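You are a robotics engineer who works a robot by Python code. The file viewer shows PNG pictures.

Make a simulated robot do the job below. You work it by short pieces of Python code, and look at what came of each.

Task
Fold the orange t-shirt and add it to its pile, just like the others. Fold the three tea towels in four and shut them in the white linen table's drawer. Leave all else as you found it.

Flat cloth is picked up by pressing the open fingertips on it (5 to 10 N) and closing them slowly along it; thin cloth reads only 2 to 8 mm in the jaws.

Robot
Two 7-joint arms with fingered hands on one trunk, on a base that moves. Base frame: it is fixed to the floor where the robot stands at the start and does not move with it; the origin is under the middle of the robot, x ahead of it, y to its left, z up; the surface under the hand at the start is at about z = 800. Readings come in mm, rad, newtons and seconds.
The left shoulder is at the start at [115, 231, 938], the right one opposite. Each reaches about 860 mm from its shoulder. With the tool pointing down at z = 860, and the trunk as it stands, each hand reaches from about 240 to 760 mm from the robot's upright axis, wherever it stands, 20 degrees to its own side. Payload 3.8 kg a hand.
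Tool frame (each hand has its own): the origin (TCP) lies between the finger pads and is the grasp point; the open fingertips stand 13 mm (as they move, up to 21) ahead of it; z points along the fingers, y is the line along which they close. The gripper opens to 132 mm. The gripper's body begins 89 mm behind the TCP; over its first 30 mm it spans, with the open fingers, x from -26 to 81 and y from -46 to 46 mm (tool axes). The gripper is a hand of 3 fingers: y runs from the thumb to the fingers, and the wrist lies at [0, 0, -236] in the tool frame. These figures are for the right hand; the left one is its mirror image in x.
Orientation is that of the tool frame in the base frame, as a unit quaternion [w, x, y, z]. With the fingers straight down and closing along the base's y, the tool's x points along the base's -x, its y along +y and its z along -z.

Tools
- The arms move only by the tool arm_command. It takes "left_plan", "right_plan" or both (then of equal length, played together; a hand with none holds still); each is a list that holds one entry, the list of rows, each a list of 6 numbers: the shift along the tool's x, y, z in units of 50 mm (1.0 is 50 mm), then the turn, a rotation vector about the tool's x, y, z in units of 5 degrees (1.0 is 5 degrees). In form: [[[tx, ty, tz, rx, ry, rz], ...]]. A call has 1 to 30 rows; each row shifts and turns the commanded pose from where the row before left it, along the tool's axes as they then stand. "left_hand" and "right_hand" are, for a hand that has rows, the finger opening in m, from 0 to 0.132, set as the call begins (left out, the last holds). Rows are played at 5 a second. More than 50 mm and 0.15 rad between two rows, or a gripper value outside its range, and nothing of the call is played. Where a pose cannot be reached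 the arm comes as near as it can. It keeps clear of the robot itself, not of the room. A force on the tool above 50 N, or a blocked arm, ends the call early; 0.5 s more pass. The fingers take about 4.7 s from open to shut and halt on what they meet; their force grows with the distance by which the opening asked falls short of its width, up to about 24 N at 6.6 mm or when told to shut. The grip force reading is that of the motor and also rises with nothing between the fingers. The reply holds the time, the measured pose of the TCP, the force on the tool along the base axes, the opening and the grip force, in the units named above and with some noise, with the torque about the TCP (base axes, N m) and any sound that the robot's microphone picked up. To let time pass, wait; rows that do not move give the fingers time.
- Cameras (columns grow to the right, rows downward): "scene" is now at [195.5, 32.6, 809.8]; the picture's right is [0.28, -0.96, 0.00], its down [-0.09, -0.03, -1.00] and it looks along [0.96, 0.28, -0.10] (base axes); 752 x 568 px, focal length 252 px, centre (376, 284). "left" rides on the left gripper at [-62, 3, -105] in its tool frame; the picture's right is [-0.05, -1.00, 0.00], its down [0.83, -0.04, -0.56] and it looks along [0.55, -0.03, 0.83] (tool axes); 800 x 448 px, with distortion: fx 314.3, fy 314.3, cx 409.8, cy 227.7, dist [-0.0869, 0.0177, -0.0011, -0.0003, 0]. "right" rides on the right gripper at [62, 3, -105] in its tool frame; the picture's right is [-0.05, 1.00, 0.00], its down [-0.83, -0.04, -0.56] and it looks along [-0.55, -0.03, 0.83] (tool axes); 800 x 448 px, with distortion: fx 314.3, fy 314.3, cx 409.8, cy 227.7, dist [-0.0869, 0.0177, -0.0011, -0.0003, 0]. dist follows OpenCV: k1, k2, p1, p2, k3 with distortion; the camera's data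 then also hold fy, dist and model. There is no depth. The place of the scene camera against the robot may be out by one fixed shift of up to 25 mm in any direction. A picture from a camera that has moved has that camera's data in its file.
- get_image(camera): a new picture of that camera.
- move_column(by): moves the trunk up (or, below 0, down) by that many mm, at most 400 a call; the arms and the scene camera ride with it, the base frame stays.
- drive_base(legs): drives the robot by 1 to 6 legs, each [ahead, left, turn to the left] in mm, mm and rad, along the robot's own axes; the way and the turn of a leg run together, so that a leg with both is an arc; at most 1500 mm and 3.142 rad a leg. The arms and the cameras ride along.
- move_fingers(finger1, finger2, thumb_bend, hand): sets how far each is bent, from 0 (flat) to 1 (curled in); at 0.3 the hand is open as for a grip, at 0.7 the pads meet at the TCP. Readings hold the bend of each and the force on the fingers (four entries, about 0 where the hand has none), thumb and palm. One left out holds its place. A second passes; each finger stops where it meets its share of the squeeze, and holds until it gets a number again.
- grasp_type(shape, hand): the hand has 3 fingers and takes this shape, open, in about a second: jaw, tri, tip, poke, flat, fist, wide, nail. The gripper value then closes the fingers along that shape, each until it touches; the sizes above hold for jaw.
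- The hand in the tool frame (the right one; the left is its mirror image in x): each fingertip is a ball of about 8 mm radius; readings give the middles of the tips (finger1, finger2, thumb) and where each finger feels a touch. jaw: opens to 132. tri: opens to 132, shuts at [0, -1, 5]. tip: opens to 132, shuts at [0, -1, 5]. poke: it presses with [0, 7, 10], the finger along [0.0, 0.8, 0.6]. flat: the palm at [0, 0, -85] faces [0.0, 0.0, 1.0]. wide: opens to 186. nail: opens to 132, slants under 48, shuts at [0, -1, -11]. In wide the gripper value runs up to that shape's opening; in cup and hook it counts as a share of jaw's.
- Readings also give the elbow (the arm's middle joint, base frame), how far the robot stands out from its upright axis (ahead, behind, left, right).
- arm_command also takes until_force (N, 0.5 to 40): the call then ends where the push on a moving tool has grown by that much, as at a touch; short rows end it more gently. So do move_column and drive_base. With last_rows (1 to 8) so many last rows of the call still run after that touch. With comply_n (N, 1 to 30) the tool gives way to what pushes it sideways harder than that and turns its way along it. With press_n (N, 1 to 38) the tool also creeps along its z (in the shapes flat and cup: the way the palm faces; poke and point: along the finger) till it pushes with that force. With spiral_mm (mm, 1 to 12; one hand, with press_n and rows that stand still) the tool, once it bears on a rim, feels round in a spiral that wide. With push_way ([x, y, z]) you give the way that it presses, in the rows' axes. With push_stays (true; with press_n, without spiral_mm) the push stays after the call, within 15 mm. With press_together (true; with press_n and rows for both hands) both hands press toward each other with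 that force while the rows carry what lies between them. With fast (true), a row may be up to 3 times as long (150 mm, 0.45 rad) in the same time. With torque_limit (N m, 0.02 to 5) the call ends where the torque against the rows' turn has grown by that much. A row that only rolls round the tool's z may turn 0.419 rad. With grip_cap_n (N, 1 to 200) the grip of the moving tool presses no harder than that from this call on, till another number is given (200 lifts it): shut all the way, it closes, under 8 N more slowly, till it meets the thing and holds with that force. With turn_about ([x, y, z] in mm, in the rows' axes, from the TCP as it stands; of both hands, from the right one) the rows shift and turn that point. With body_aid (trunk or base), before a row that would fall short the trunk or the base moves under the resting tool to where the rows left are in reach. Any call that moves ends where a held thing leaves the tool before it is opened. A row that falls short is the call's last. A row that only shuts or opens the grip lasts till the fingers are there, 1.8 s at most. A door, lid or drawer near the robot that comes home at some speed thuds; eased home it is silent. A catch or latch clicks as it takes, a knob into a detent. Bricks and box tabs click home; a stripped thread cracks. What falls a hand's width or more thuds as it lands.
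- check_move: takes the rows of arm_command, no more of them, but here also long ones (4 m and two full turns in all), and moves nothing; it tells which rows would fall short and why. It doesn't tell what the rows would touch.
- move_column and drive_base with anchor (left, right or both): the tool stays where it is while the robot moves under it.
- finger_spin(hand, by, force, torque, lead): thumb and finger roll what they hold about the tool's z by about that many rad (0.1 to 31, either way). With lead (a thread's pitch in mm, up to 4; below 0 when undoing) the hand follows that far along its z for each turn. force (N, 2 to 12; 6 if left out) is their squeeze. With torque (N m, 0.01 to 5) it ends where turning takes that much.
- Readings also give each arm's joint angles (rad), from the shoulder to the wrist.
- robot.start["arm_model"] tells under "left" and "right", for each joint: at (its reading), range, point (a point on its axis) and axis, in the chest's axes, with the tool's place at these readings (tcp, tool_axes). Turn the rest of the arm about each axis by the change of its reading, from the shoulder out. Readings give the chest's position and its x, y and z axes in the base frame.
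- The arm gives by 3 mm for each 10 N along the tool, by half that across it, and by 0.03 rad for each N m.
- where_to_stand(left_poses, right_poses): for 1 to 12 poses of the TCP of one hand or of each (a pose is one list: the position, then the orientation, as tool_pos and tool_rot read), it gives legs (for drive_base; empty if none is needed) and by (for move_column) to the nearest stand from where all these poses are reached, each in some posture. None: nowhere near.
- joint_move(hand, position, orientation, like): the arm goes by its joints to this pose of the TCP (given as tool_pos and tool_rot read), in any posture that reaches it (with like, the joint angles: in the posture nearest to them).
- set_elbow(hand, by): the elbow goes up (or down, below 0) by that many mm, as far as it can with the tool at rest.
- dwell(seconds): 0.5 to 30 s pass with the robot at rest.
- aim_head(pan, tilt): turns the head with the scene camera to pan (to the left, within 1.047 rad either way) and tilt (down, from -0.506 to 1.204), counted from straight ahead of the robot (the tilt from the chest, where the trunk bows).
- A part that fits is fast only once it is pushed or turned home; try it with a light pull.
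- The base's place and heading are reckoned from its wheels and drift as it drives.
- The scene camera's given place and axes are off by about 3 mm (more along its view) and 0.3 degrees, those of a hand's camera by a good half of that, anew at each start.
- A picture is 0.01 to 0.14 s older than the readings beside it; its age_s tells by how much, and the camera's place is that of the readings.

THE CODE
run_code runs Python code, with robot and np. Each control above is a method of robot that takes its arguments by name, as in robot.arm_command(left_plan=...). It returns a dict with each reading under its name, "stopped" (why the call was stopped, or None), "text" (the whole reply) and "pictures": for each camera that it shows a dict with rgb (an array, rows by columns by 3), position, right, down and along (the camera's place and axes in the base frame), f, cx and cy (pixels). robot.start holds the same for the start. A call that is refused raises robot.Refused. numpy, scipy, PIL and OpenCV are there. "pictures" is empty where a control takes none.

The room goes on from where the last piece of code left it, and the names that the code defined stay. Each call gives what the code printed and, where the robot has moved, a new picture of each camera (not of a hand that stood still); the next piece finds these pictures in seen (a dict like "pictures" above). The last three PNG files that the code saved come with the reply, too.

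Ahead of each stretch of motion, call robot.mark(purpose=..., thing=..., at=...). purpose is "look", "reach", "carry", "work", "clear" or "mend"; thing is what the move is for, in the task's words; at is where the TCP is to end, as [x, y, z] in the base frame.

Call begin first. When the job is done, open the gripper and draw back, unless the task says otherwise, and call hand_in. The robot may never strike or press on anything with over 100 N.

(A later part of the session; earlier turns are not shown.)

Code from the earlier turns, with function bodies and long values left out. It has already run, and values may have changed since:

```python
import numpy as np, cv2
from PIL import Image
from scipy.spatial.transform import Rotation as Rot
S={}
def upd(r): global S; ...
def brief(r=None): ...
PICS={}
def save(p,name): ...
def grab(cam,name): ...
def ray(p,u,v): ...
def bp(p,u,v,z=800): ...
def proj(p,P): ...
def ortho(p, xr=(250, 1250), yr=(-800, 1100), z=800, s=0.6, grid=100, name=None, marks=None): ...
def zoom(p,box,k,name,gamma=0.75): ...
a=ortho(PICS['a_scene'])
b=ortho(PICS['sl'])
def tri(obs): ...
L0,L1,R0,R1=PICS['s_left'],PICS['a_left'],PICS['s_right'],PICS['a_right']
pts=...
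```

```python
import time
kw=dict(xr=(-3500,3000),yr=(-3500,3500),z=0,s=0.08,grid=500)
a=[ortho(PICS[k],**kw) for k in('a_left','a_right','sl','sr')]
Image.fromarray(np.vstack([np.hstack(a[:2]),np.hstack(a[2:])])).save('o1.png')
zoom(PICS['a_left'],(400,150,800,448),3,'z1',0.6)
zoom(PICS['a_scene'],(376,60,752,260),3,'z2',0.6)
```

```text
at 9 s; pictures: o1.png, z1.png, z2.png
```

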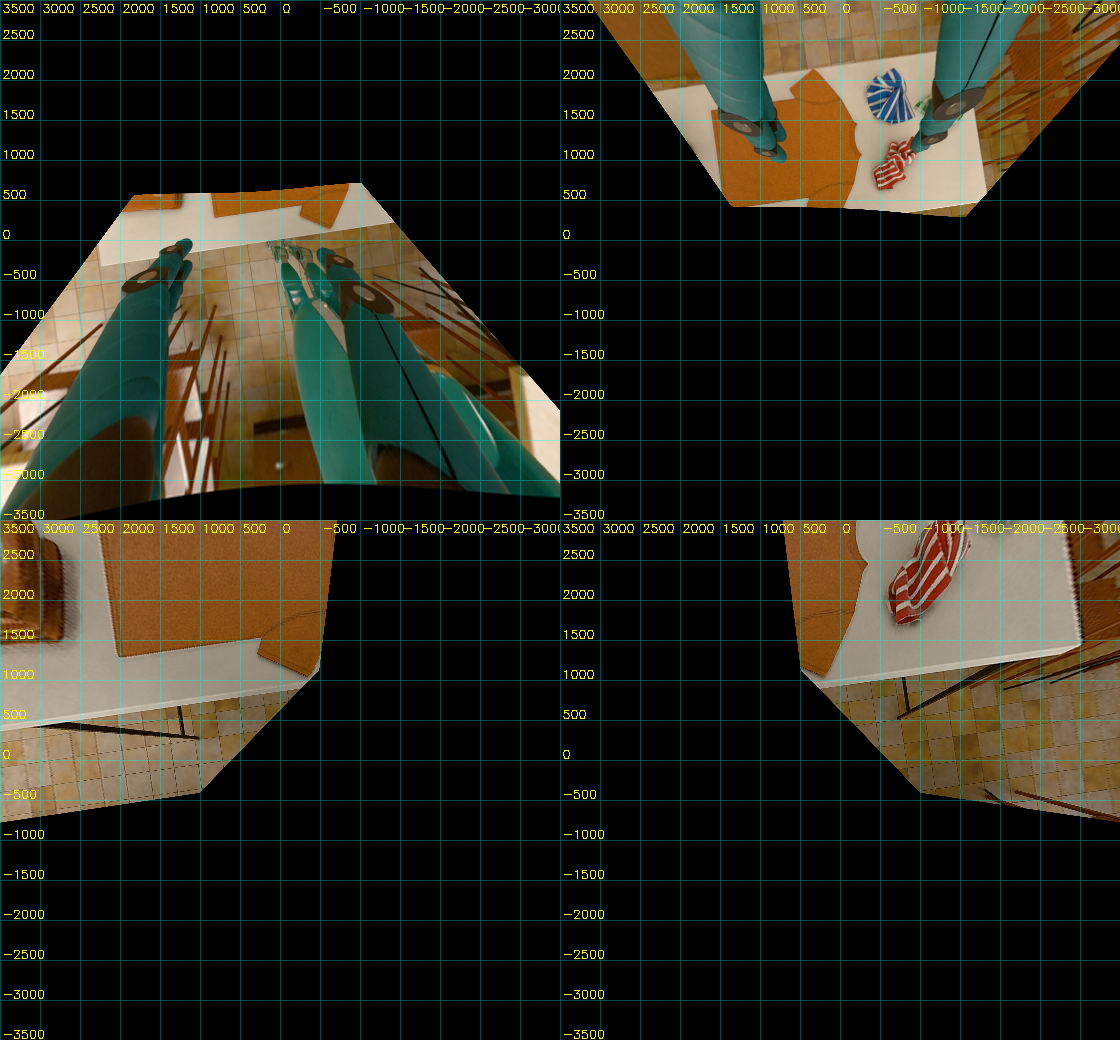

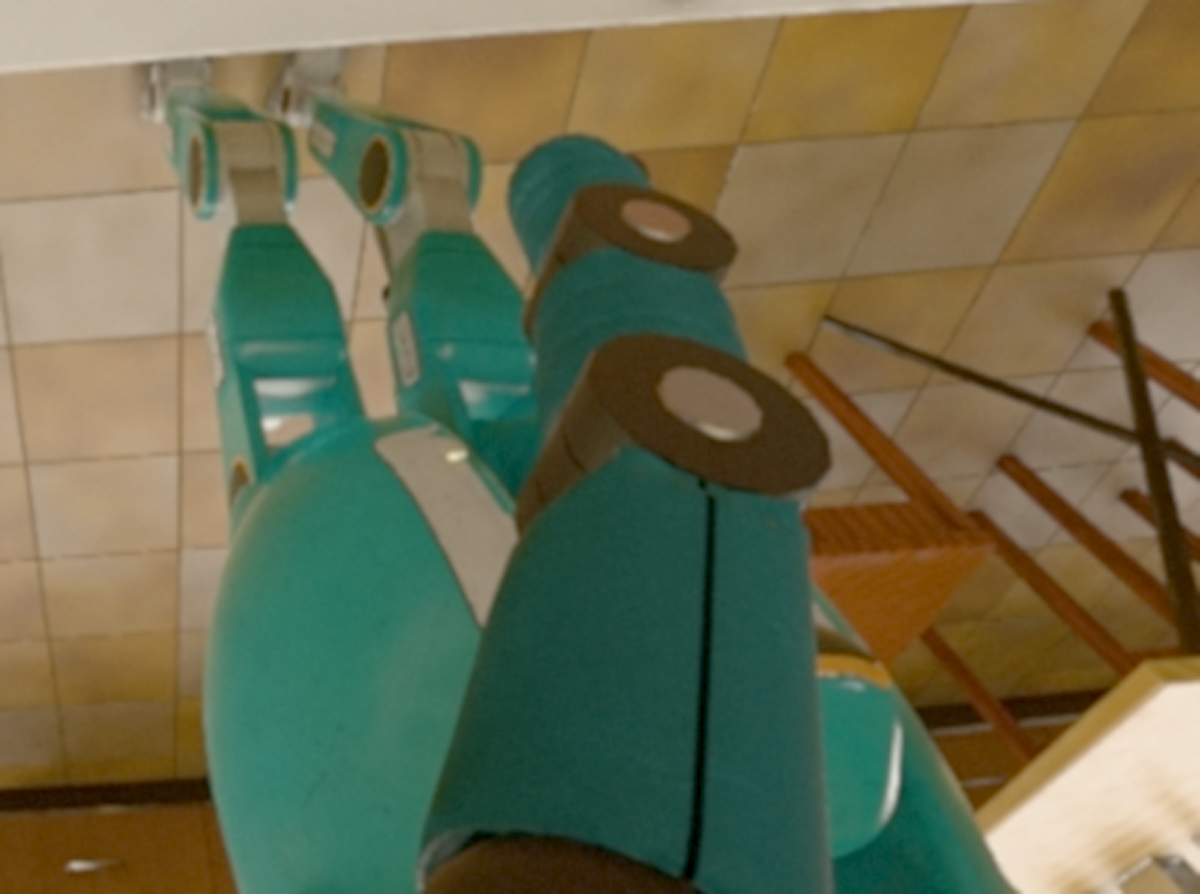

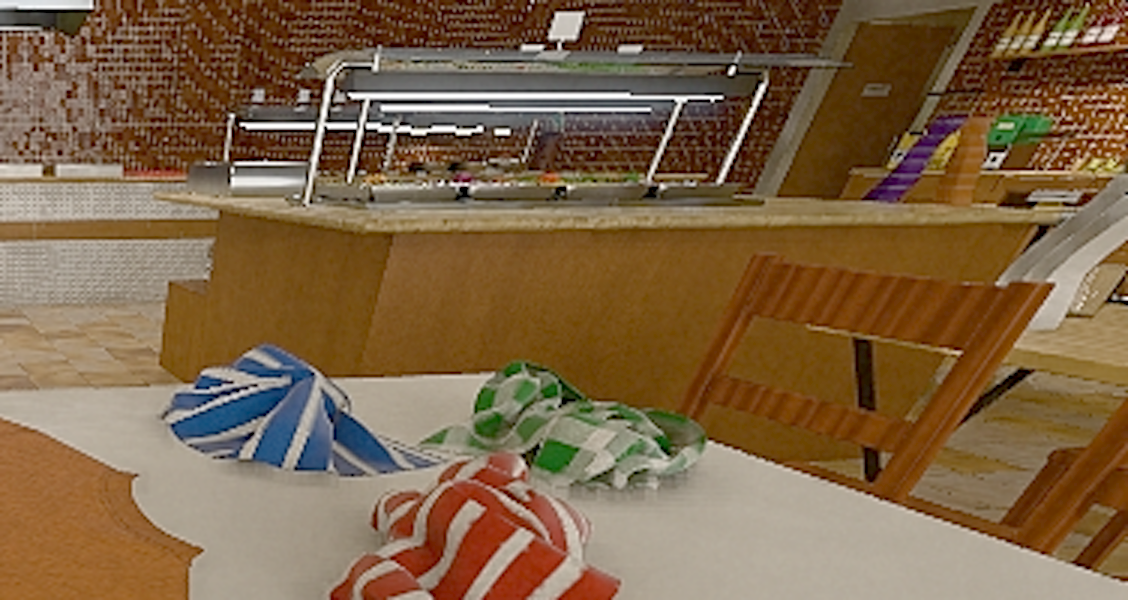

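```python
from scipy.optimize import least_squares
def refine(p,u,v,w=4):
    g=p['rgb'].astype('f4'); g=(g[...,2]).copy()
    c=np.array([[[u,v]]],'f4'); cv2.cornerSubPix(g,c,(w,w),(-1,-1),(3,40,0.001)); return c[0,0]
W={'hem_n':(L1,289,92),'pit_n':(L1,576,68),'slv_n':(L1,559,100),'col_n':(R1,372,177),'col_f':(R1,392,244),'tip_f':(R1,484,326),'slv_f':(R1,537,297),'pit_f':(R1,529,284),'hem_f':(R1,712,254),'pit_n2':(R1,534,38)}
WP={}
for k,(p,u,v) in W.items():
    c=refine(p,u,v); WP[k]=bp(p,c[0],c[1],802); print(k,c.round(1),WP[k].round(0))
SC=PICS['a_scene'];SL=PICS['sl'];SR=PICS['sr']
obs=[(SC,'pit_n',294,308),(SC,'slv_n',275,331),(SC,'col_n',443,243),(SC,'col_f',422,218),(SC,'tip_f',351,191),(SC,'hem_f',164,210),(SC,'slv_f',308,197),(SC,'pit_f',315,205),
(SL,'hem_n',318,273),(SL,'pit_n',528,361),(SL,'slv_n',504,375),(SL,'hem_f',425,225),(SL,'slv_f',558,244),(SR,'col_n',201,294),(SR,'col_f',171,274)]
obs=[(p,k,*refine(p,u,v,2)) for p,k,u,v in obs]
def corr(p,x):
    q=dict(p); q['position']=p['position']+x[:3]
    A=np.stack([p['right'],p['down'],p['along']],1)@Rot.from_rotvec(x[3:6]).as_matrix()
    q['right'],q['down'],q['along']=A.T; return q
def res(x):
    return np.concatenate([np.array(proj(corr(p,x),WP[k]))-(u,v) for p,k,u,v in obs]+[x[3:6]/0.005])
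f=least_squares(res,np.zeros(6),loss='soft_l1'); print(f.x.round(4)); print(res(f.x).round(1))
XS=f.x
th=0.135
def uv(P): P=np.array(P,float); return np.stack([P[...,0]*np.cos(th)+P[...,1]*np.sin(th),-P[...,0]*np.sin(th)+P[...,1]*np.cos(th)],-1)
for k in WP: print(k,uv(WP[k]).round(0))
q=corr(SL,XS)
zp=lambda a,b:(230+(a+.5)/6-.5,180+(b+.5)/6-.5)
for n,(a,b,z) in {'b_nr':(400,412,803),'b_fr':(842,292,803),'b_nl':(125,290,803),'t_nr':(420,300,856),'t_fr':(845,205,856),'t_nl':(108,197,856),'t_fl':(505,127,856)}.items():
    print(n,uv(bp(q,*zp(a,b),z)).round(0))
print('table', uv(bp(q,157,243)),uv(bp(corr(SR,XS),468,244)),uv(bp(corr(SR,XS),285,213)),uv(bp(q,340,202)), uv(bp(L1,47,208)),uv(bp(L1,790,144)),uv(bp(R1,0,63)),uv(bp(R1,270,350)),uv(bp(R1,790,279)))
ortho(q,xr=(400,1000),yr=(550,1150),z=856,s=1.5,grid=50,name='o1');
```

```text
hem_n [289.2  92.3] [441. 526. 802.]
pit_n [576.5  67.5] [500. 117. 802.]
slv_n [558.1 101.3] [452. 130. 802.]
col_n [371.1 177.3] [ 706. -149.  802.]
col_f [390.7 244.3] [ 857. -126.  802.]
tip_f [485.5 326.9] [1129.   94.  802.]
slv_f [537.2 296.3] [1026.  207.  802.]
pit_f [529.  283.7] [983. 180. 802.]
hem_f [709.3 254.6] [922. 590. 802.]
pit_n2 [533.   37.6] [495. 109. 802.]
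[ 2.74110e+00  1.72770e+00 -1.04478e+01  8.00000e-04  4.90000e-03
  4.00000e-03]
[ 0.5 -1.3  0.4  0.1  2.2  0.3  1.6  0.7 -4.9 -0.3  0.6  1.1  0.3  1.3
  0.2 -1.2 -1.6  0.2 -0.7 -1.6 -0.8 -1.1 -0.3  1.1 -0.5  1.3  3.2 -0.1
 -0.3 -0.8  0.2  1.   0.8]
hem_n [508. 461.]
pit_n [511.  49.]
slv_n [465.  68.]
col_n [ 680. -242.]
col_f [ 832. -240.]
tip_f [1132.  -59.]
slv_f [1044.   67.]
pit_f [998.  46.]
hem_f [993. 460.]
pit_n2 [505.  41.]
b_nr [579. 623.]
b_fr [850. 585.]
b_nl [606. 910.]
t_nr [586. 605.]
t_fr [835. 570.]
t_nl [605. 903.]
t_fl [873. 891.]
table [364.29169722 986.8169869 ] [ 370.34534814 -814.63167536] [1123.31658007 -748.55156723] [1132.27022473 1007.50990284] [ 355.36702839 1013.87085224] [ 376.03618217 -354.9042161 ] [ 373.34416171 -780.97672345] [1134.67515683 -652.8506469 ] [1124.39348724  714.40231742]
at 9 s; pictures: o1.png
```

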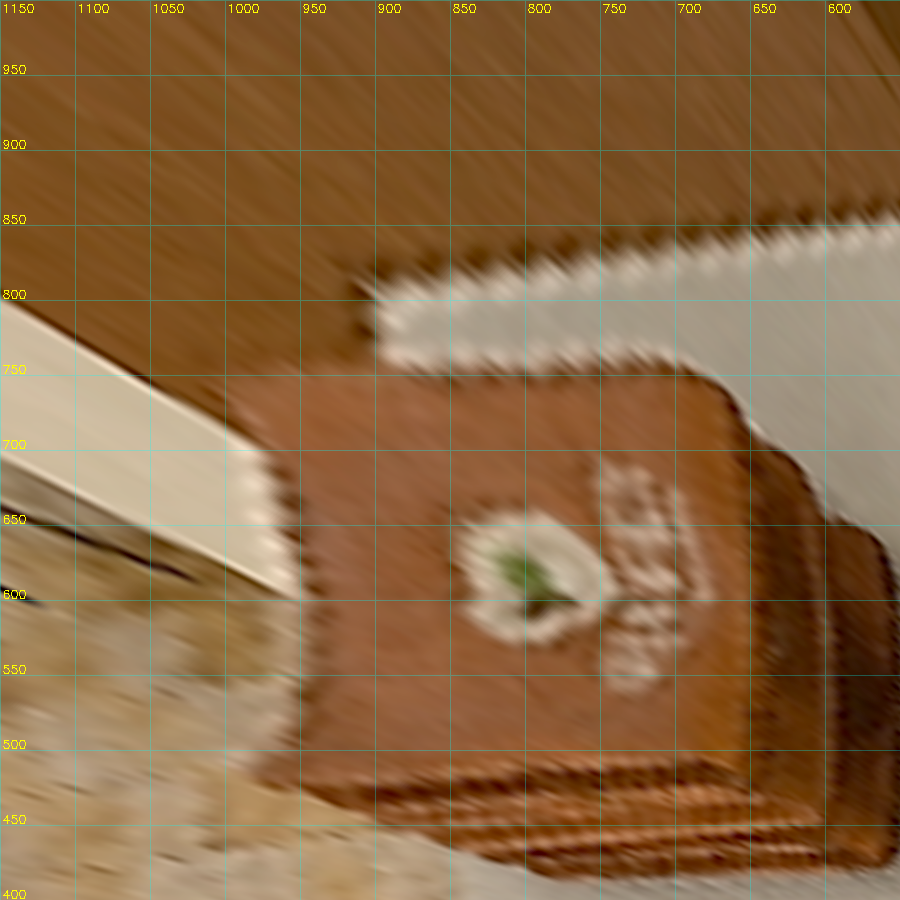

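```python
AM=robot.start['arm_model']
def fk(h,q,jac=False):
    m=AM[h]; Rm=np.eye(3); t=np.zeros(3); ax=[];pt=[]
    for i in range(7):
        a=np.array(m['axis'][i]); a/=np.linalg.norm(a); p=np.array(m['point'][i])
        ax.append(Rm@a); pt.append(Rm@p+t)
        th_=q[i]-m['at'][i]; K=np.array([[0,-a[2],a[1]],[a[2],0,-a[0]],[-a[1],a[0],0]])
        Ri=np.eye(3)+np.sin(th_)*K+(1-np.cos(th_))*K@K
        t=Rm@(p-Ri@p)+t; Rm=Rm@Ri
    P=Rm@np.array(m['tcp'])+t; Rt=Rm@np.array(m['tool_axes']).T
    if jac:
        ax=np.array(ax);pt=np.array(pt)
        return P,Rt,np.vstack([np.cross(ax,P-pt).T,ax.T]),pt
    return P,Rt
def chest(): return np.array(S['chest position']),np.array(S['chest axes']).T
def q2R(q): return Rot.from_quat([q[1],q[2],q[3],q[0]]).as_matrix()
def R2q(R): x=Rot.from_matrix(R).as_quat(); return [float(x[3]),float(x[0]),float(x[1]),float(x[2])]
c,C=chest()
for h in('left','right'):
    P,Rt=fk(h,S[h+'_joint angles']); print((C@P+c).round(1),S[h+'_tool_pos'],np.round(R2q(C@Rt),3))
def chest_at(hh,base=(0,0,0)):
    f=hh/260; pitch=0.6475+(0.1405-0.6475)*f
    c=np.array([70.5+(-14-70.5)*f+12*f*(1-f),0,925.2+255.5*f]); C=Rot.from_rotvec([0,pitch,0]).as_matrix()
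    Rz=Rot.from_rotvec([0,0,base[2]]).as_matrix()
    return Rz@c+[base[0],base[1],0],Rz@C
def ik(h,P,Rt,q0,cC,it=60):
    c,C=cC; Pc=C.T@(np.array(P)-c); Rc=C.T@Rt; rg=np.array(AM[h]['range']); lo=rg[:,0]+.03; hi=rg[:,1]-.03
    q=np.clip(np.array(q0,float),lo,hi)
    for _ in range(it):
        p,R_,J,_p=fk(h,q,True); e=np.r_[Pc-p,200*Rot.from_matrix(Rc@R_.T).as_rotvec()]; J[3:]*=200
        if np.linalg.norm(e)<0.3: break
        free=np.ones(7,bool)
        for k in range(3):
            Jf=J*free; dq=Jf.T@np.linalg.solve(Jf@Jf.T+100*np.eye(6),e)
            b=((q<=lo+1e-6)&(dq<0))|((q>=hi-1e-6)&(dq>0))
            if not b.any(): break
            free&=~b
        dq*=min(1,0.4/max(1e-9,abs(dq).max())); q=np.clip(q+dq,lo,hi)
    return q,np.linalg.norm(e)
R0_=np.diag([-1.,1,-1])
def TR(yaw=0,tilt=0,tdir=0):
    """tool down; yaw about z (deg); then lean the fingers by tilt (deg) toward the azimuth tdir (deg)"""
    a=np.radians(tdir); ax=np.array([np.sin(a),-np.cos(a),0])
    return Rot.from_rotvec(ax*np.radians(tilt)).as_matrix()@Rot.from_rotvec([0,0,np.radians(yaw)]).as_matrix()@R0_
print(TR(0,30,0)[:,2])
for hh in(0,100,180,260):
  for h,sg in(('left',1),('right',-1)):
    out=[]
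    for tilt in(0,20,35,50):
      for yaw in (0,):
        q=robot.start[h+'_joint angles']; mx=None
        for x in range(450,1000,20):
            q,e=ik(h,[x,sg*230,812],TR(yaw,tilt,0),q,chest_at(hh))
            if e<1: mx=x
        out.append((tilt,mx))
    print(hh,h,out)
for h,sg in(('left',1),('right',-1)):
  for x in (300,450,600):
    ok=[]
    for rng in (range(0,-200,-15),range(0,200,15)):
        q=robot.start[h+'_joint angles']
        for yaw in rng:
            q,e=ik(h,[x,sg*230,812],TR(yaw),q,chest_at(130))
            if e>1 or abs(q[6])>2.95: break
        ok.append(yaw)
    print(h,x,ok)
```

```text
[ 476.8  349.5 1177.4] [476.4, 349.8, 1177.5] [-0.005 -0.001  1.     0.002]
[ 536.1  -69.9 1214.4] [536.0, -71.1, 1214.4] [ 0.    -0.003  1.    -0.001]
[ 0.5        0.        -0.8660254]
0 left [(0, 730), (20, 810), (35, 870), (50, 910)]
0 right [(0, 730), (20, 810), (35, 870), (50, 910)]
100 left [(0, 710), (20, 790), (35, 830), (50, 870)]
100 right [(0, 710), (20, 790), (35, 830), (50, 870)]
180 left [(0, 670), (20, 750), (35, 790), (50, 830)]
180 right [(0, 670), (20, 750), (35, 810), (50, 830)]
260 left [(0, 630), (20, 710), (35, 750), (50, 770)]
260 right [(0, 630), (20, 710), (35, 750), (50, 790)]
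left 300 [0, 0]
left 450 [-150, 195]
left 600 [-120, 195]
right 300 [0, 0]
right 450 [-30, 195]
right 600 [-45, 195]
at 9 s; pictures: none, as the robot has not moved
```

```python
rng_=np.random.default_rng(0)
def ikm(h,P,Rt,cC,n=8,q0=None):
    best=None
    for i in range(n):
        q=np.array(q0 if q0 is not None else S[h+'_joint angles'])+(0 if i==0 else rng_.normal(0,.5,7))
        q,e=ik(h,P,Rt,q,cC)
        if best is None or e<best[1]: best=(q,e)
        if e<1: break
    return best
for hh in(100,180,260):
    for z in(820,900,1050):
        print(hh,z,''.join('#' if ikm('right',[x,-230,z],TR(90),chest_at(hh),3)[1]<1 else '.' for x in range(160,760,20)))
# ---- table frame helpers
def Rz(a): return Rot.from_rotvec([0,0,a]).as_matrix()
TH=Rz(th)
def toB(P): return TH@np.array(P,float)
def pose(h): return TH.T@np.array(S[h+'_tool_pos']),TH.T@q2R(S[h+'_tool_rot'])
def baseT():
    b=S['robot x, y, heading']; p=TH.T@np.array([b[0],b[1],0]); return np.array([p[0],p[1],b[2]-th])
def T(p,scene=None):
    if scene is None: scene='dist' not in p
    q=dict(p)
    if scene:
        x=XS.copy(); x[:3]=Rz(p.get('hd',S['robot x, y, heading'][2]))@XS[:3]; q=corr(p,x)
    for k in('position','right','down','along'): q[k]=TH.T@np.array(q[k])
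    return q
def mark(purpose,thing,at): robot.mark(purpose=purpose,thing=thing,at=[float(a) for a in toB(at).round(0)])
from scipy.spatial.transform import Slerp
from scipy.interpolate import PchipInterpolator
def dense(start,wps,n=400):
    Ps=[start[0]];Rs=[start[1]]
    for w in wps:
        if isinstance(w,tuple): Ps.append(np.array(w[0],float)); Rs.append(w[1])
        else: Ps.append(np.array(w,float)); Rs.append(Rs[-1])
    return np.array(Ps),Rot.from_matrix(np.array(Rs))
def sample(paths,step=40,rstep=0.13,ease=True,smooth=True):
    """paths: {hand:[waypoints]} same count for both; returns {hand:[(P,R)...]} rows' poses"""
    D={h:dense(pose(h),w) for h,w in paths.items()}
    m=len(next(iter(paths.values())))
    steps=np.broadcast_to(step,m)
    seg=np.zeros(m)
    for h,(Ps,Rs) in D.items():
        seg=np.maximum(seg,np.maximum(np.linalg.norm(np.diff(Ps,axis=0),axis=1)/steps,(Rs[:-1].inv()*Rs[1:]).magnitude()/rstep))
    seg=np.maximum(seg,1e-3); s=np.r_[0,np.cumsum(seg)]
    n=max(1,int(np.ceil(s[-1])))
    while True:
        if ease and n>=3:
            w=np.ones(n+1); w[0]=w[-1]=0.5; tt=np.cumsum(w)/w.sum()*s[-1]
        else: tt=np.arange(1,n+1)/n*s[-1]
        tt=np.minimum(tt,s[-1]); out={}; ok=True
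        for h,(Ps,Rs) in D.items():
            P=PchipInterpolator(s,Ps)(tt) if smooth else np.stack([np.interp(tt,s,Ps[:,i]) for i in range(3)],1)
            Rr=Slerp(s,Rs)(tt); out[h]=list(zip(P,Rr.as_matrix()))
            if np.linalg.norm(np.diff(np.vstack([Ps[0],P]),axis=0),axis=1).max()>49: ok=False
        if ok: return out
        n+=1
def torows(start,poses):
    P,R=start; rows=[]
    for P2,R2 in poses:
        rows.append([float(a) for a in np.r_[R.T@(P2-P)/50,Rot.from_matrix(R.T@R2).as_rotvec()/np.radians(5)]]); P,R=P2,R2
    return rows
LAST={}
def play(ps,hands={},hold=0,check=False,**kw):
    rows={h:torows(pose(h),p)+[[0.]*6]*hold for h,p in ps.items()}
    n=len(next(iter(rows.values())))
    if check:
        r=robot.check_move(**{h+'_plan':[v[:30]] for h,v in rows.items()}); print(n,'rows;',r['text'][:900]); return r
    for i in range(0,n,30):
        a={h+'_plan':[v[i:i+30]] for h,v in rows.items()}
        if i==0:
            for h,w in hands.items(): a[h+'_hand']=w/1000
        r=robot.arm_command(**a,**kw); upd(r); LAST['r']=r
        for k,p in r['pictures'].items(): LAST[k]=T(p)
        if r['stopped']: print('STOPPED',r['stopped']); break
    for h,p in ps.items():
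        if len(p):
            e=pose(h)[0]-p[-1][0]; a=Rot.from_matrix(pose(h)[1].T@p[-1][1]).magnitude()
            if (np.linalg.norm(e)>6 or a>0.06): print('  off',h,e.round(1),round(a,3))
    return r
def go(L=None,R=None,lw=None,rw=None,step=40,rstep=0.13,ease=True,smooth=True,hold=0,check=False,**kw):
    paths={h:w for h,w in(('left',L),('right',R)) if w is not None}
    hands={h:w for h,w in(('left',lw),('right',rw)) if w is not None}
    return play(sample(paths,step,rstep,ease,smooth),hands,hold,check,**kw)
def st():
    print('t %.1f'%S['time_s'],'base',baseT().round(3),'h',-218-S['trunk travel left (down, up)'][0],'stopped',S.get('stopped'), 'sound' , S.get('sound'))
    for h in('left','right'):
        P,R=pose(h); yaw=np.degrees(np.arctan2(-R[0,1],R[1,1]))
        print(' ',h,P.round(1),'yaw %.0f'%yaw,'z',R[:,2].round(2),'F',(TH.T@np.array(S[h+'_ft_force'])).round(1),'w',S[h+'_gripper_width'],'gf',S[h+'_finger_force'],'q',np.round(S[h+'_joint angles'],2),'elb z',S[h+'_elbow'][2])
def drive(u,v,hd=0,**kw):
    b=baseT(); d=Rz(-b[2])[:2,:2]@(np.array([u,v])-b[:2]); a=hd-b[2]
    if abs(a)>1e-4:
        A=np.array([[np.sin(a),-(1-np.cos(a))],[1-np.cos(a),np.sin(a)]])/a; d=np.linalg.solve(A,d)
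    r=robot.drive_base(legs=[[float(d[0]),float(d[1]),float(a)]],**kw); upd(r); LAST['r']=r
    for k,p in r['pictures'].items(): LAST[k]=T(p)
    return r
def pic(cam): p=T(robot.get_image(camera=cam)['pictures'][cam]); LAST[cam]=p; return p
st()
```

```text
100 820 .........###################..
100 900 ........####################..
100 1050 #########################.....
180 820 ........###################...
180 900 ........###################...
180 1050 .....#####################....
260 820 ....####################......
260 900 ......###################.....
260 1050 ......###################.....
t 8.7 base [ 2.68  -1.07  -0.133] h 260.0 stopped None sound None
  left [ 519.1  282.5 1177.5] yaw -8 z [-0.01  0.01 -1.  ] F [-0.  -0.1 -0.2] w 131.9 gf 0.0 q [ 1.72  1.29 -1.01  1.4  -1.37  2.   -1.  ] elb z 1286.9
  right [ 521.6 -142.6 1214.4] yaw -8 z [-0. -0. -1.] F [ 0.2  0.3 -0.5] w 131.9 gf 0.0 q [ 2.15  0.6  -1.44  0.86 -1.16  1.85  2.33] elb z 1357.0
at 9 s; pictures: none, as the robot has not moved
```

```python
mark('reach','orange t-shirt',[533,435,960])
drive(-60,200,0); st()
upd(robot.aim_head(pan=0.0,tilt=0.5))
go(L=[([533,435,960],TR(90))],R=[([430,-58,960],TR(90))],lw=48,rw=48,check=True)
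```

```text
t 11.2 base [-59.023 197.743   0.   ] h 260.0 stopped None sound None
  left [ 416.8  546.1 1177.9] yaw 0 z [-0.01  0.   -1.  ] F [-0.  -0.1  0.1] w 131.9 gf 0.1 q [ 1.72  1.29 -1.01  1.4  -1.37  2.   -1.  ] elb z 1287.0
  right [ 476.8  125.5 1214.2] yaw 0 z [-0. -0. -1.] F [ 0.1 -0.1 -1.2] w 131.9 gf 0.1 q [ 2.15  0.6  -1.44  0.86 -1.16  1.85  2.33] elb z 1357.0
14 rows; every row is in reach
left fingertips at the last pose, as now bent (base frame): [[395.0, 504.0, 955.0], [398.0, 480.0, 955.0], [544.0, 512.0, 956.0]]
right fingertips at the last pose, as now bent (base frame): [[363.0, -22.0, 955.0], [359.0, 2.0, 955.0], [509.0, 10.0, 956.0]]
at 13 s; pictures: scene, right, left
```

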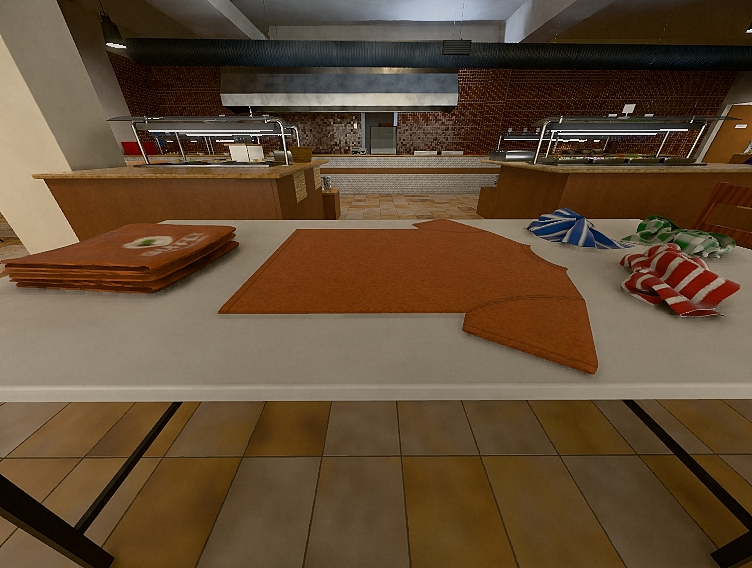

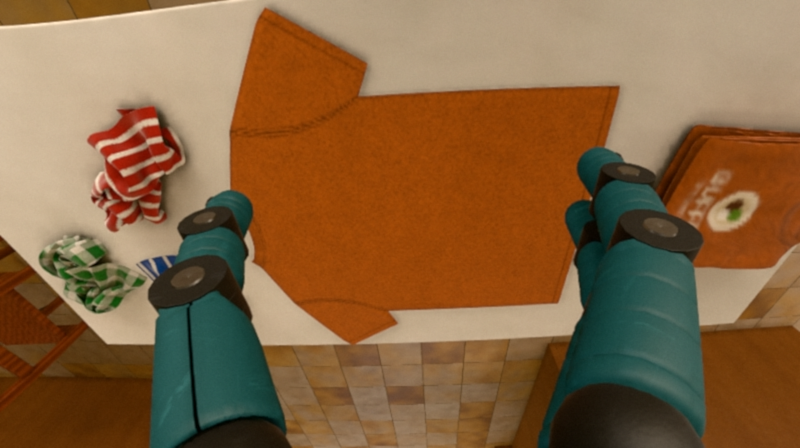

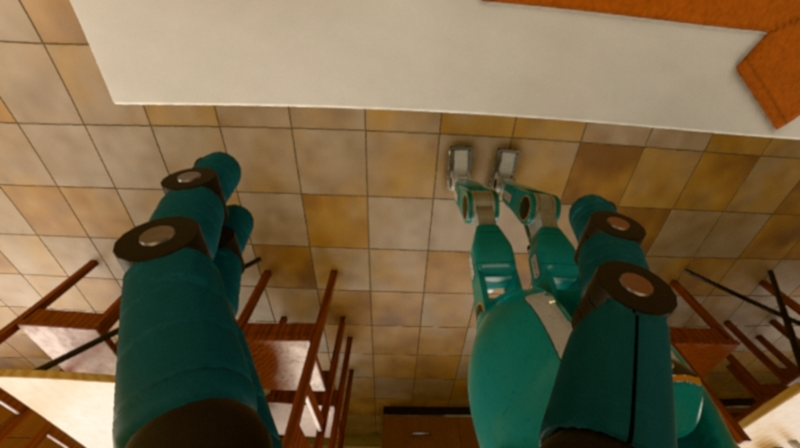

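```python
pr,pl,ps=T(seen['right']),T(seen['left']),T(seen['scene']); PICS['b_r'],PICS['b_l'],PICS['b_s']=pr,pl,ps
def m(p,u,v,z=802,w=3):
    c=refine(p,u,v,w) if w else (u,v); return bp(p,c[0],c[1],z)[:2].round(0)
for k,(a,b) in dict(tip_n=(265,8),slv_n=(367,64),pit_n=(358,96),hem_n=(619,86),hem_f=(559,302),pit_f=(389,309),slv_f=(397,323),tip_f=(353,343)).items(): print(k,m(pr,a,b))
print('L',m(pl,737,68),m(pl,779,128),m(pl,767,32),m(pl,114,104,800),m(pl,700,130,800,0))
print('S',m(ps,218,313),m(ps,597,373),m(ps,463,330),m(ps,296,229))
a=ortho(pr,xr=(300,1200),yr=(-800,1050),s=0.65,z=802); b=ortho(ps,xr=(300,1200),yr=(-800,1050),s=0.65,z=802)
Image.fromarray(np.vstack([a,b])).save('o1.png')
ortho(pr,xr=(500,950),yr=(520,970),s=2,z=856,grid=50,name='o2')
zoom(ps,(0,210,250,310),5,'z1');
```

```text
tip_n [379. -73.]
slv_n [461.  63.]
pit_n [507.  43.]
hem_n [504. 456.]
hem_f [993. 460.]
pit_f [997.  49.]
slv_f [1045.   69.]
tip_f [1121.  -49.]
L [465.  74.] [383. -59.] [509.  55.] [ 358. 1009.] [370.  74.]
S [511. 463.] [380. -70.] [465.  70.] [1006.  467.]
at 13 s; pictures: o1.png, o2.png, z1.png
```

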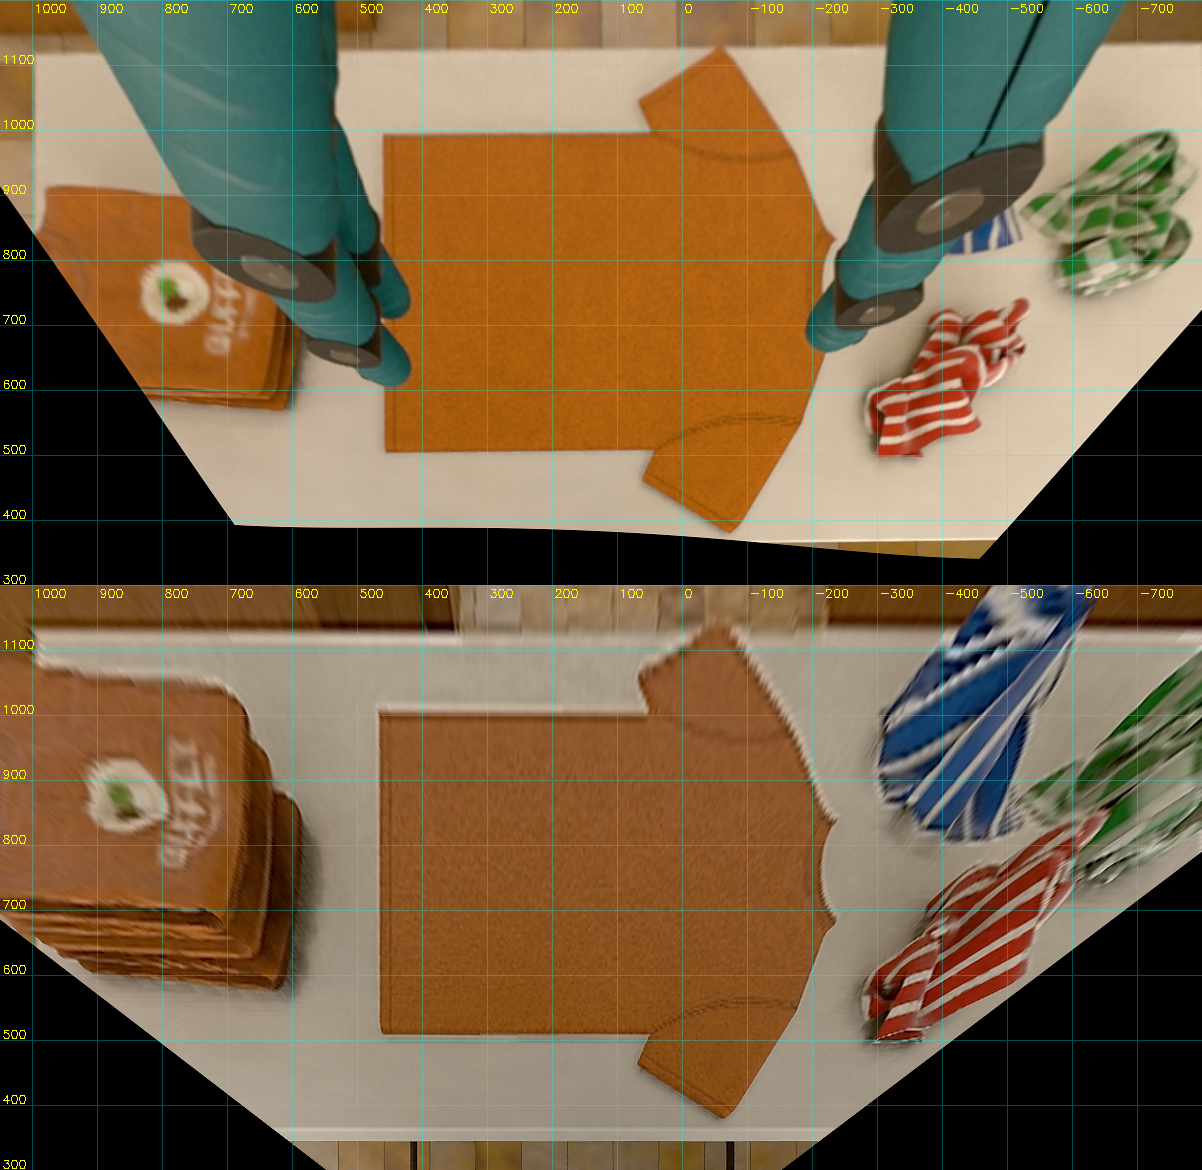

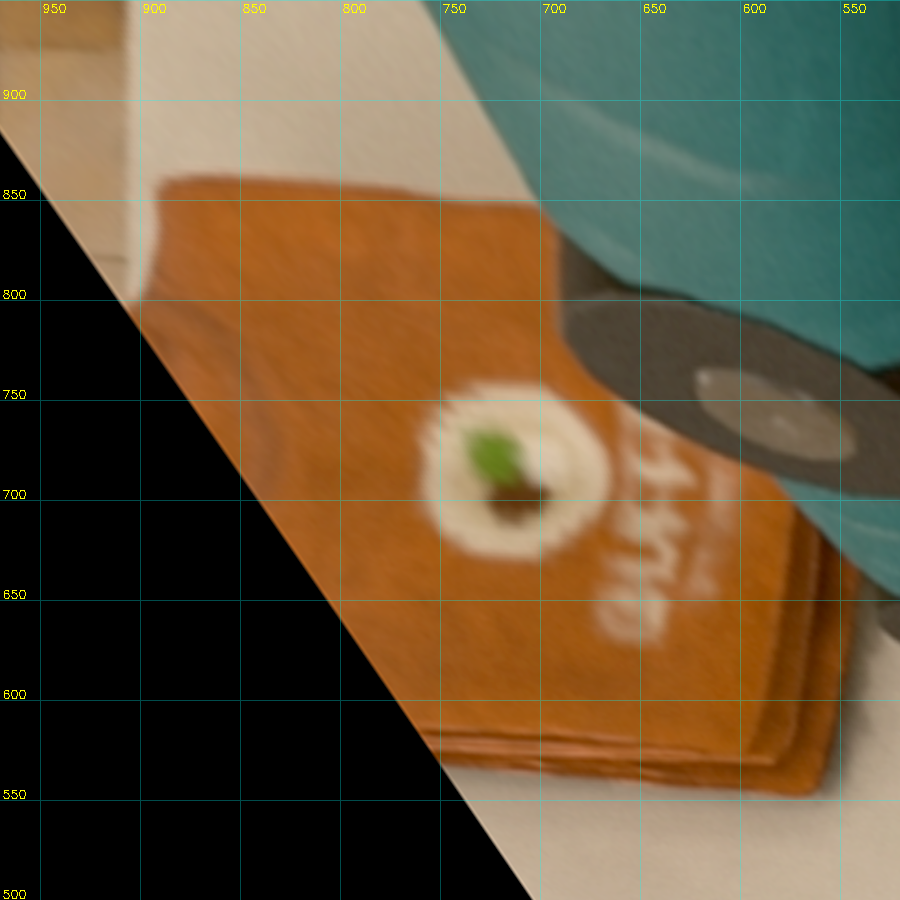

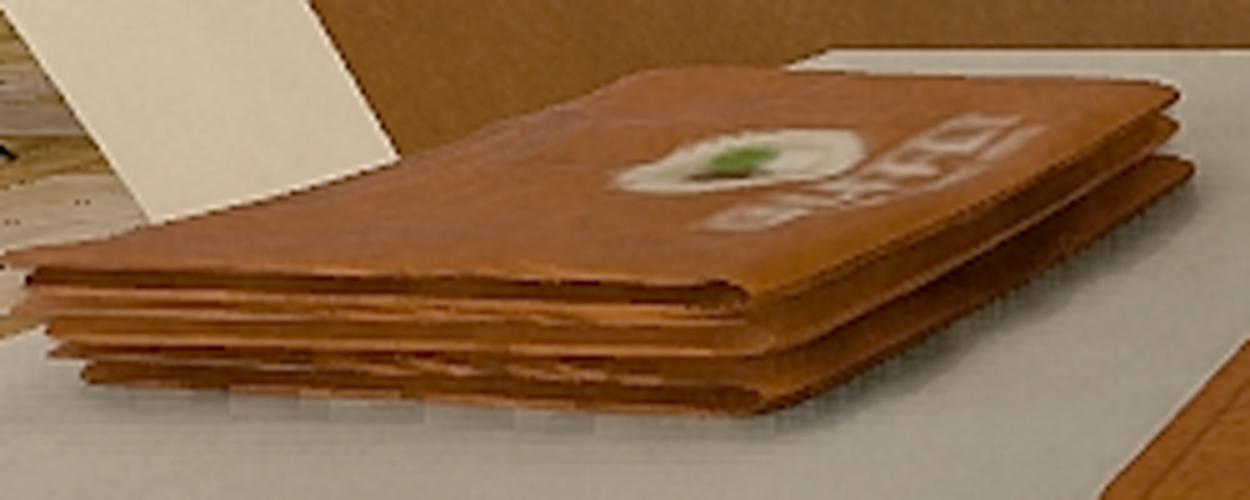

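```python
mark('reach','orange t-shirt',[545,432,850])
r=go(L=[([535,440,950],TR(80)),([545,432,860],TR(90))],R=[([436,-45,950],TR(80)),([434,-59,860],TR(90))],lw=50,rw=50); st()
print(S['left_fingertips'],S['right_fingertips'])
def tips(h):
    P,R=pose(h); return np.array([P+R@np.array(t) for t in S[h+'_fingertips']])
a=ortho(LAST['left'],xr=(400,700),yr=(250,550),s=1.8,z=802,grid=50,marks=tips('left')); b=ortho(LAST['right'],xr=(300,600),yr=(-180,120),s=1.8,z=802,grid=50,marks=tips('right'))
Image.fromarray(np.hstack([a,b])).save('o1.png')
```

```text
t 16.2 base [-59.181 198.067   0.   ] h 260.0 stopped None sound None
  left [544.2 432.  860.2] yaw 90 z [ 0. -0. -1.] F [ 0.1 -0.1  0.1] w 49.6 gf 0.0 q [ 1.5   0.72 -1.44  0.91 -1.48  1.34  0.48] elb z 1161.9
  right [434.5 -59.  860. ] yaw 90 z [ 0.  0. -1.] F [ 0.3  0.1 -0.2] w 48.4 gf 0.1 q [ 1.45  1.08 -1.49  1.6  -1.56  1.25  0.81] elb z 1190.2
[[-12.2, 33.2, 4.5], [12.2, 33.2, 5.5], [0.3, -34.0, 4.1]] [[11.8, 33.0, 6.0], [-12.6, 32.7, 6.7], [0.0, -35.4, 4.0]]
Traceback (most recent call last):
  File "code13", line 7, in <module>
    a=ortho(LAST['left'],xr=(400,700),yr=(250,550),s=1.8,z=802,grid=50,marks=tips('left')); b=ortho(LAST['right'],xr=(300,600),yr=(-180,120),s=1.8,z=802,grid=50,marks=tips('right'))
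            ~~~~^^^^^^^^
KeyError: 'left'
at 16 s; pictures: scene, right, left
```

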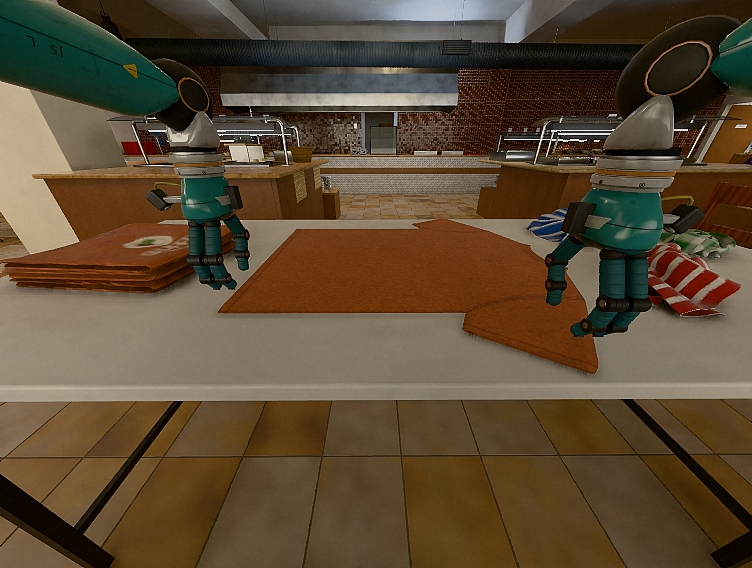

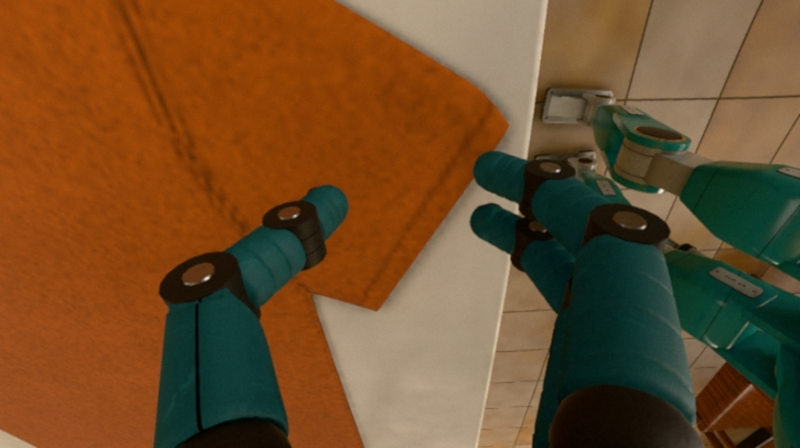

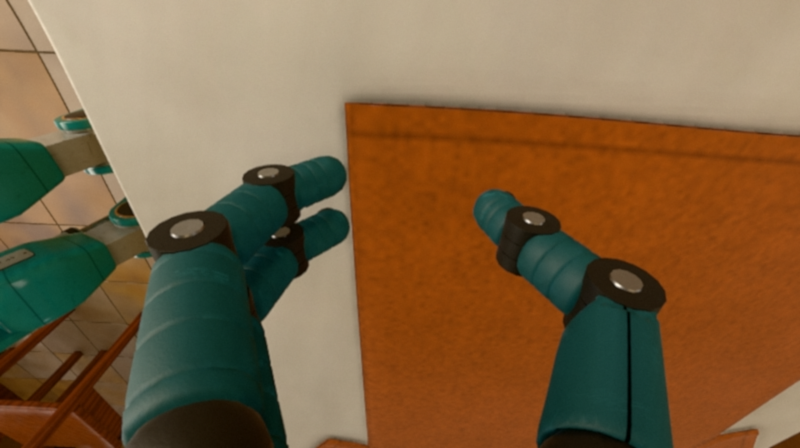

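```python
def look(cams=('left','right','scene')):
    for c_ in cams: pic(c_)
look()
def near(h,z=802,r=130,s=2.0,c=None):
    P=pose(h)[0] if c is None else c
    return ortho(LAST[h],xr=(int(P[0])-r,int(P[0])+r),yr=(int(P[1])-r,int(P[1])+r),s=s,z=z,grid=50,marks=tips(h))
def both(z=802,name='o1',**k): Image.fromarray(np.hstack([near('left',z,**k),near('right',z,**k)])).save(name+'.png')
both()
print(m(LAST['left'],346,102),m(LAST['right'],508,124),m(LAST['right'],377,310))
```

```text
[510. 458.] [382. -73.] [465.  63.]
at 16 s; pictures: o1.png
```

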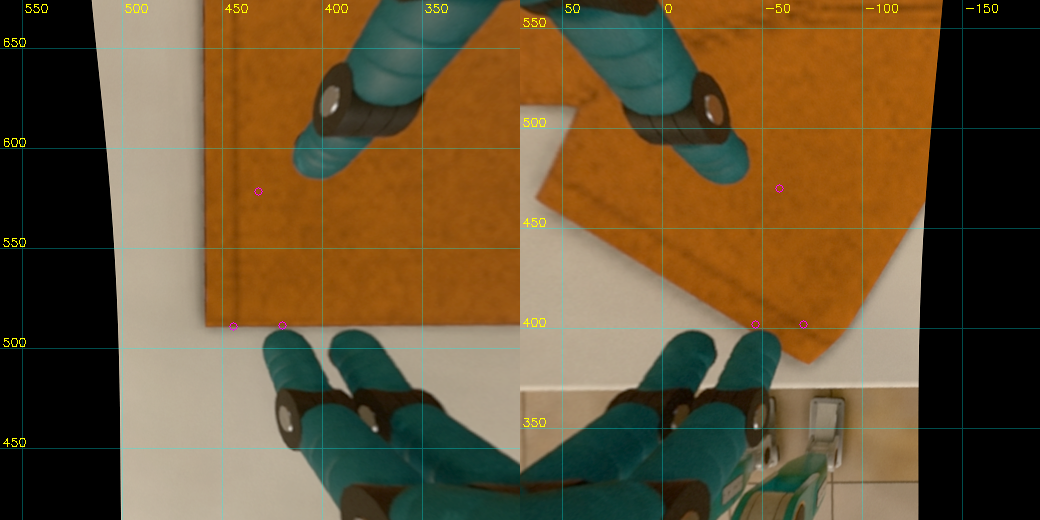

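```python
mark('reach','orange t-shirt',[548,432,815])
go(L=[([548,432,821],TR(90))],R=[([435,-63,821],TR(90))],step=20)
def still(hs,n,hands={},**kw): return play({h:[] for h in hs},hands,hold=n,**kw)
r=still(('left','right'),4,press_n=7); st(); print(S['left_finger forces'],S['right_finger forces'])
r=still(('left','right'),10,{'left':0,'right':0},press_n=7); st(); print(r['text'])
```

```text
t 18.3 base [-59.181 198.067   0.   ] h 260.0 stopped None sound None
  left [548.2 432.2 813.4] yaw 90 z [-0.  0. -1.] F [ 0.   0.8 10.6] w 50.5 gf 0.1 q [ 1.44  0.62 -1.45  0.74 -1.49  1.28  0.4 ] elb z 1132.1
  right [434.7 -63.  815.2] yaw 90 z [-0.  0. -1.] F [-0.1 -1.   8.8] w 49.3 gf 0.1 q [ 1.38  1.03 -1.51  1.53 -1.6   1.18  0.8 ] elb z 1165.0
[0.0, 0.0, 0.1, 0.1, 0.1, 0.1] [0.0, 0.0, 0.0, 0.1, 0.0, 0.1]
t 23.8 base [-59.181 198.067   0.   ] h 260.0 stopped None sound None
  left [548.3 431.2 814.2] yaw 90 z [-0. -0. -1.] F [-0.3 -0.6  5.9] w 0.0 gf 24.6 q [ 1.44  0.62 -1.45  0.75 -1.49  1.28  0.4 ] elb z 1132.9
  right [435.1 -62.6 814. ] yaw 90 z [ 0.01 -0.   -1.  ] F [ 1.1 -0.3  7.7] w 1.7 gf 24.8 q [ 1.38  1.03 -1.51  1.53 -1.61  1.18  0.81] elb z 1164.0
time_s: 23.8
left_tool_pos: [485.3, 501.1, 814.2]
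left_tool_rot: [0.001, 0.752, -0.659, 0.0]
left_ft_force: [-0.2, -0.6, 5.9]
left_mean force: [-0.25, -0.59, 7.09]
left_wrist_torque: [-0.05, -0.06, -0.02]
left_gripper_width: 0.0
left_finger_force: 24.6
left_shape: jaw
left_bend: [0.72, 0.72, 0.68]
left_finger forces: [0.1, 0.0, 0.1, 0.1, 0.1, 0.0]
left_fingertips: [[-12.0, 4.2, 4.7], [12.4, 3.1, 5.6], [-0.2, -12.0, 3.6]]
left_joint angles: [1.438, 0.625, -1.449, 0.75, -1.491, 1.283, 0.405]
left_elbow: [203.0, 551.0, 1132.9]
right_tool_pos: [439.6, -3.5, 814.0]
right_tool_rot: [-0.002, 0.751, -0.66, 0.002]
right_ft_force: [1.1, -0.2, 7.7]
right_mean force: [0.72, 0.09, 6.47]
right_wrist_torque: [-0.04, -0.04, -0.01]
right_gripper_width: 1.7
right_finger_force: 24.8
right_shape: jaw
right_bend: [0.73, 0.73, 0.66]
right_finger forces: [0.0, 0.0, 0.1, 0.0, 0.1, 0.1]
right_fingertips: [[12.0, 0.3, 3.8], [-12.3, 0.7, 2.6], [1.2, -13.7, 3.4]]
right_joint angles: [1.375, 1.031, -1.511, 1.534, -1.607, 1.176, 0.808]
right_elbow: [253.0, -207.1, 1164.0]
left joints allow a turn about the tool's z of: [3.316, -2.618]
right joints allow a turn about the tool's z of: [2.094, -3.665]
trunk travel left (down, up): [-478.0, 4.0]
robot x, y, heading: [-85.3, 188.3, 0.135]
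stands out: [670.0, 280.0, 390.0, 510.0]
chest position: [-100.9, 185.7, 1180.4]
chest axes: [[0.9808, 0.1339, -0.1416], [-0.1353, 0.9908, 0.0], [0.1403, 0.0191, 0.9899]]
head pan, tilt: [0.002, 0.497]
at 24 s; pictures: scene, right, left
```

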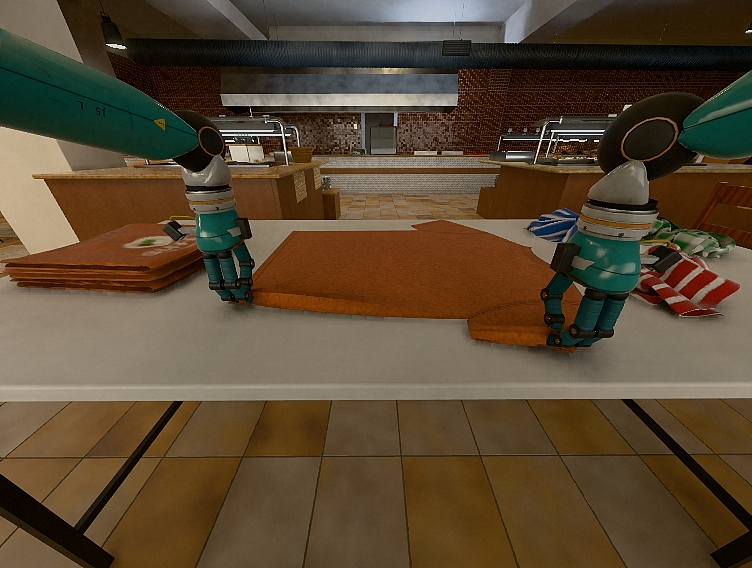

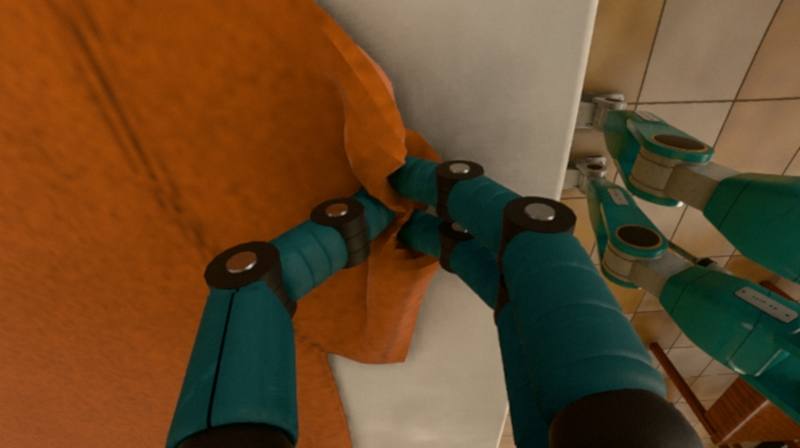

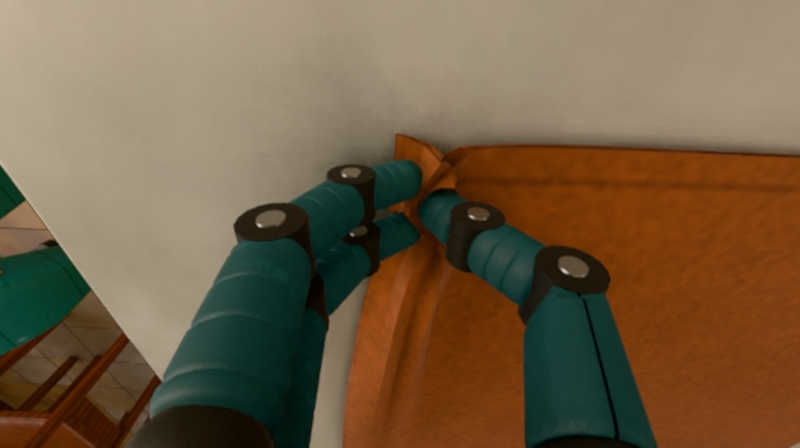

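```python
mark('work','orange t-shirt',[368,431,850])
t0=time.time()
go(L=[[535,431,835],[368,431,850]],R=[[422,-63,840],[255,-63,860]],step=22); st(); print(time.time()-t0)
look()
def top(cams=('left','right'),xr=(250,1050),yr=(-400,650),s=0.9,z=802,name='o1',grid=50,stack='v'):
    ims=[ortho(LAST[c_],xr=xr,yr=yr,s=s,z=z,grid=grid) for c_ in cams]
    Image.fromarray(np.vstack(ims) if stack=='v' else np.hstack(ims)).save(name+'.png')
top(('scene',),s=1.0)
```

```text
t 26.3 base [-59.181 198.067   0.   ] h 260.0 stopped None sound None
  left [368.  431.4 847.2] yaw 90 z [-0. -0. -1.] F [ 0.  -0.5  0. ] w 0.0 gf 24.2 q [ 1.4   1.14 -1.49  1.88 -1.66  1.23  1.04] elb z 1185.2
  right [254.9 -63.6 857.3] yaw 90 z [-0. -0. -1.] F [ 0.6  0.8 -0.8] w 1.7 gf 24.3 q [ 1.35  1.4  -1.53  2.32 -1.79  1.19  1.25] elb z 1210.9
21.73612070083618
at 27 s; pictures: scene, right, left, o1.png
```

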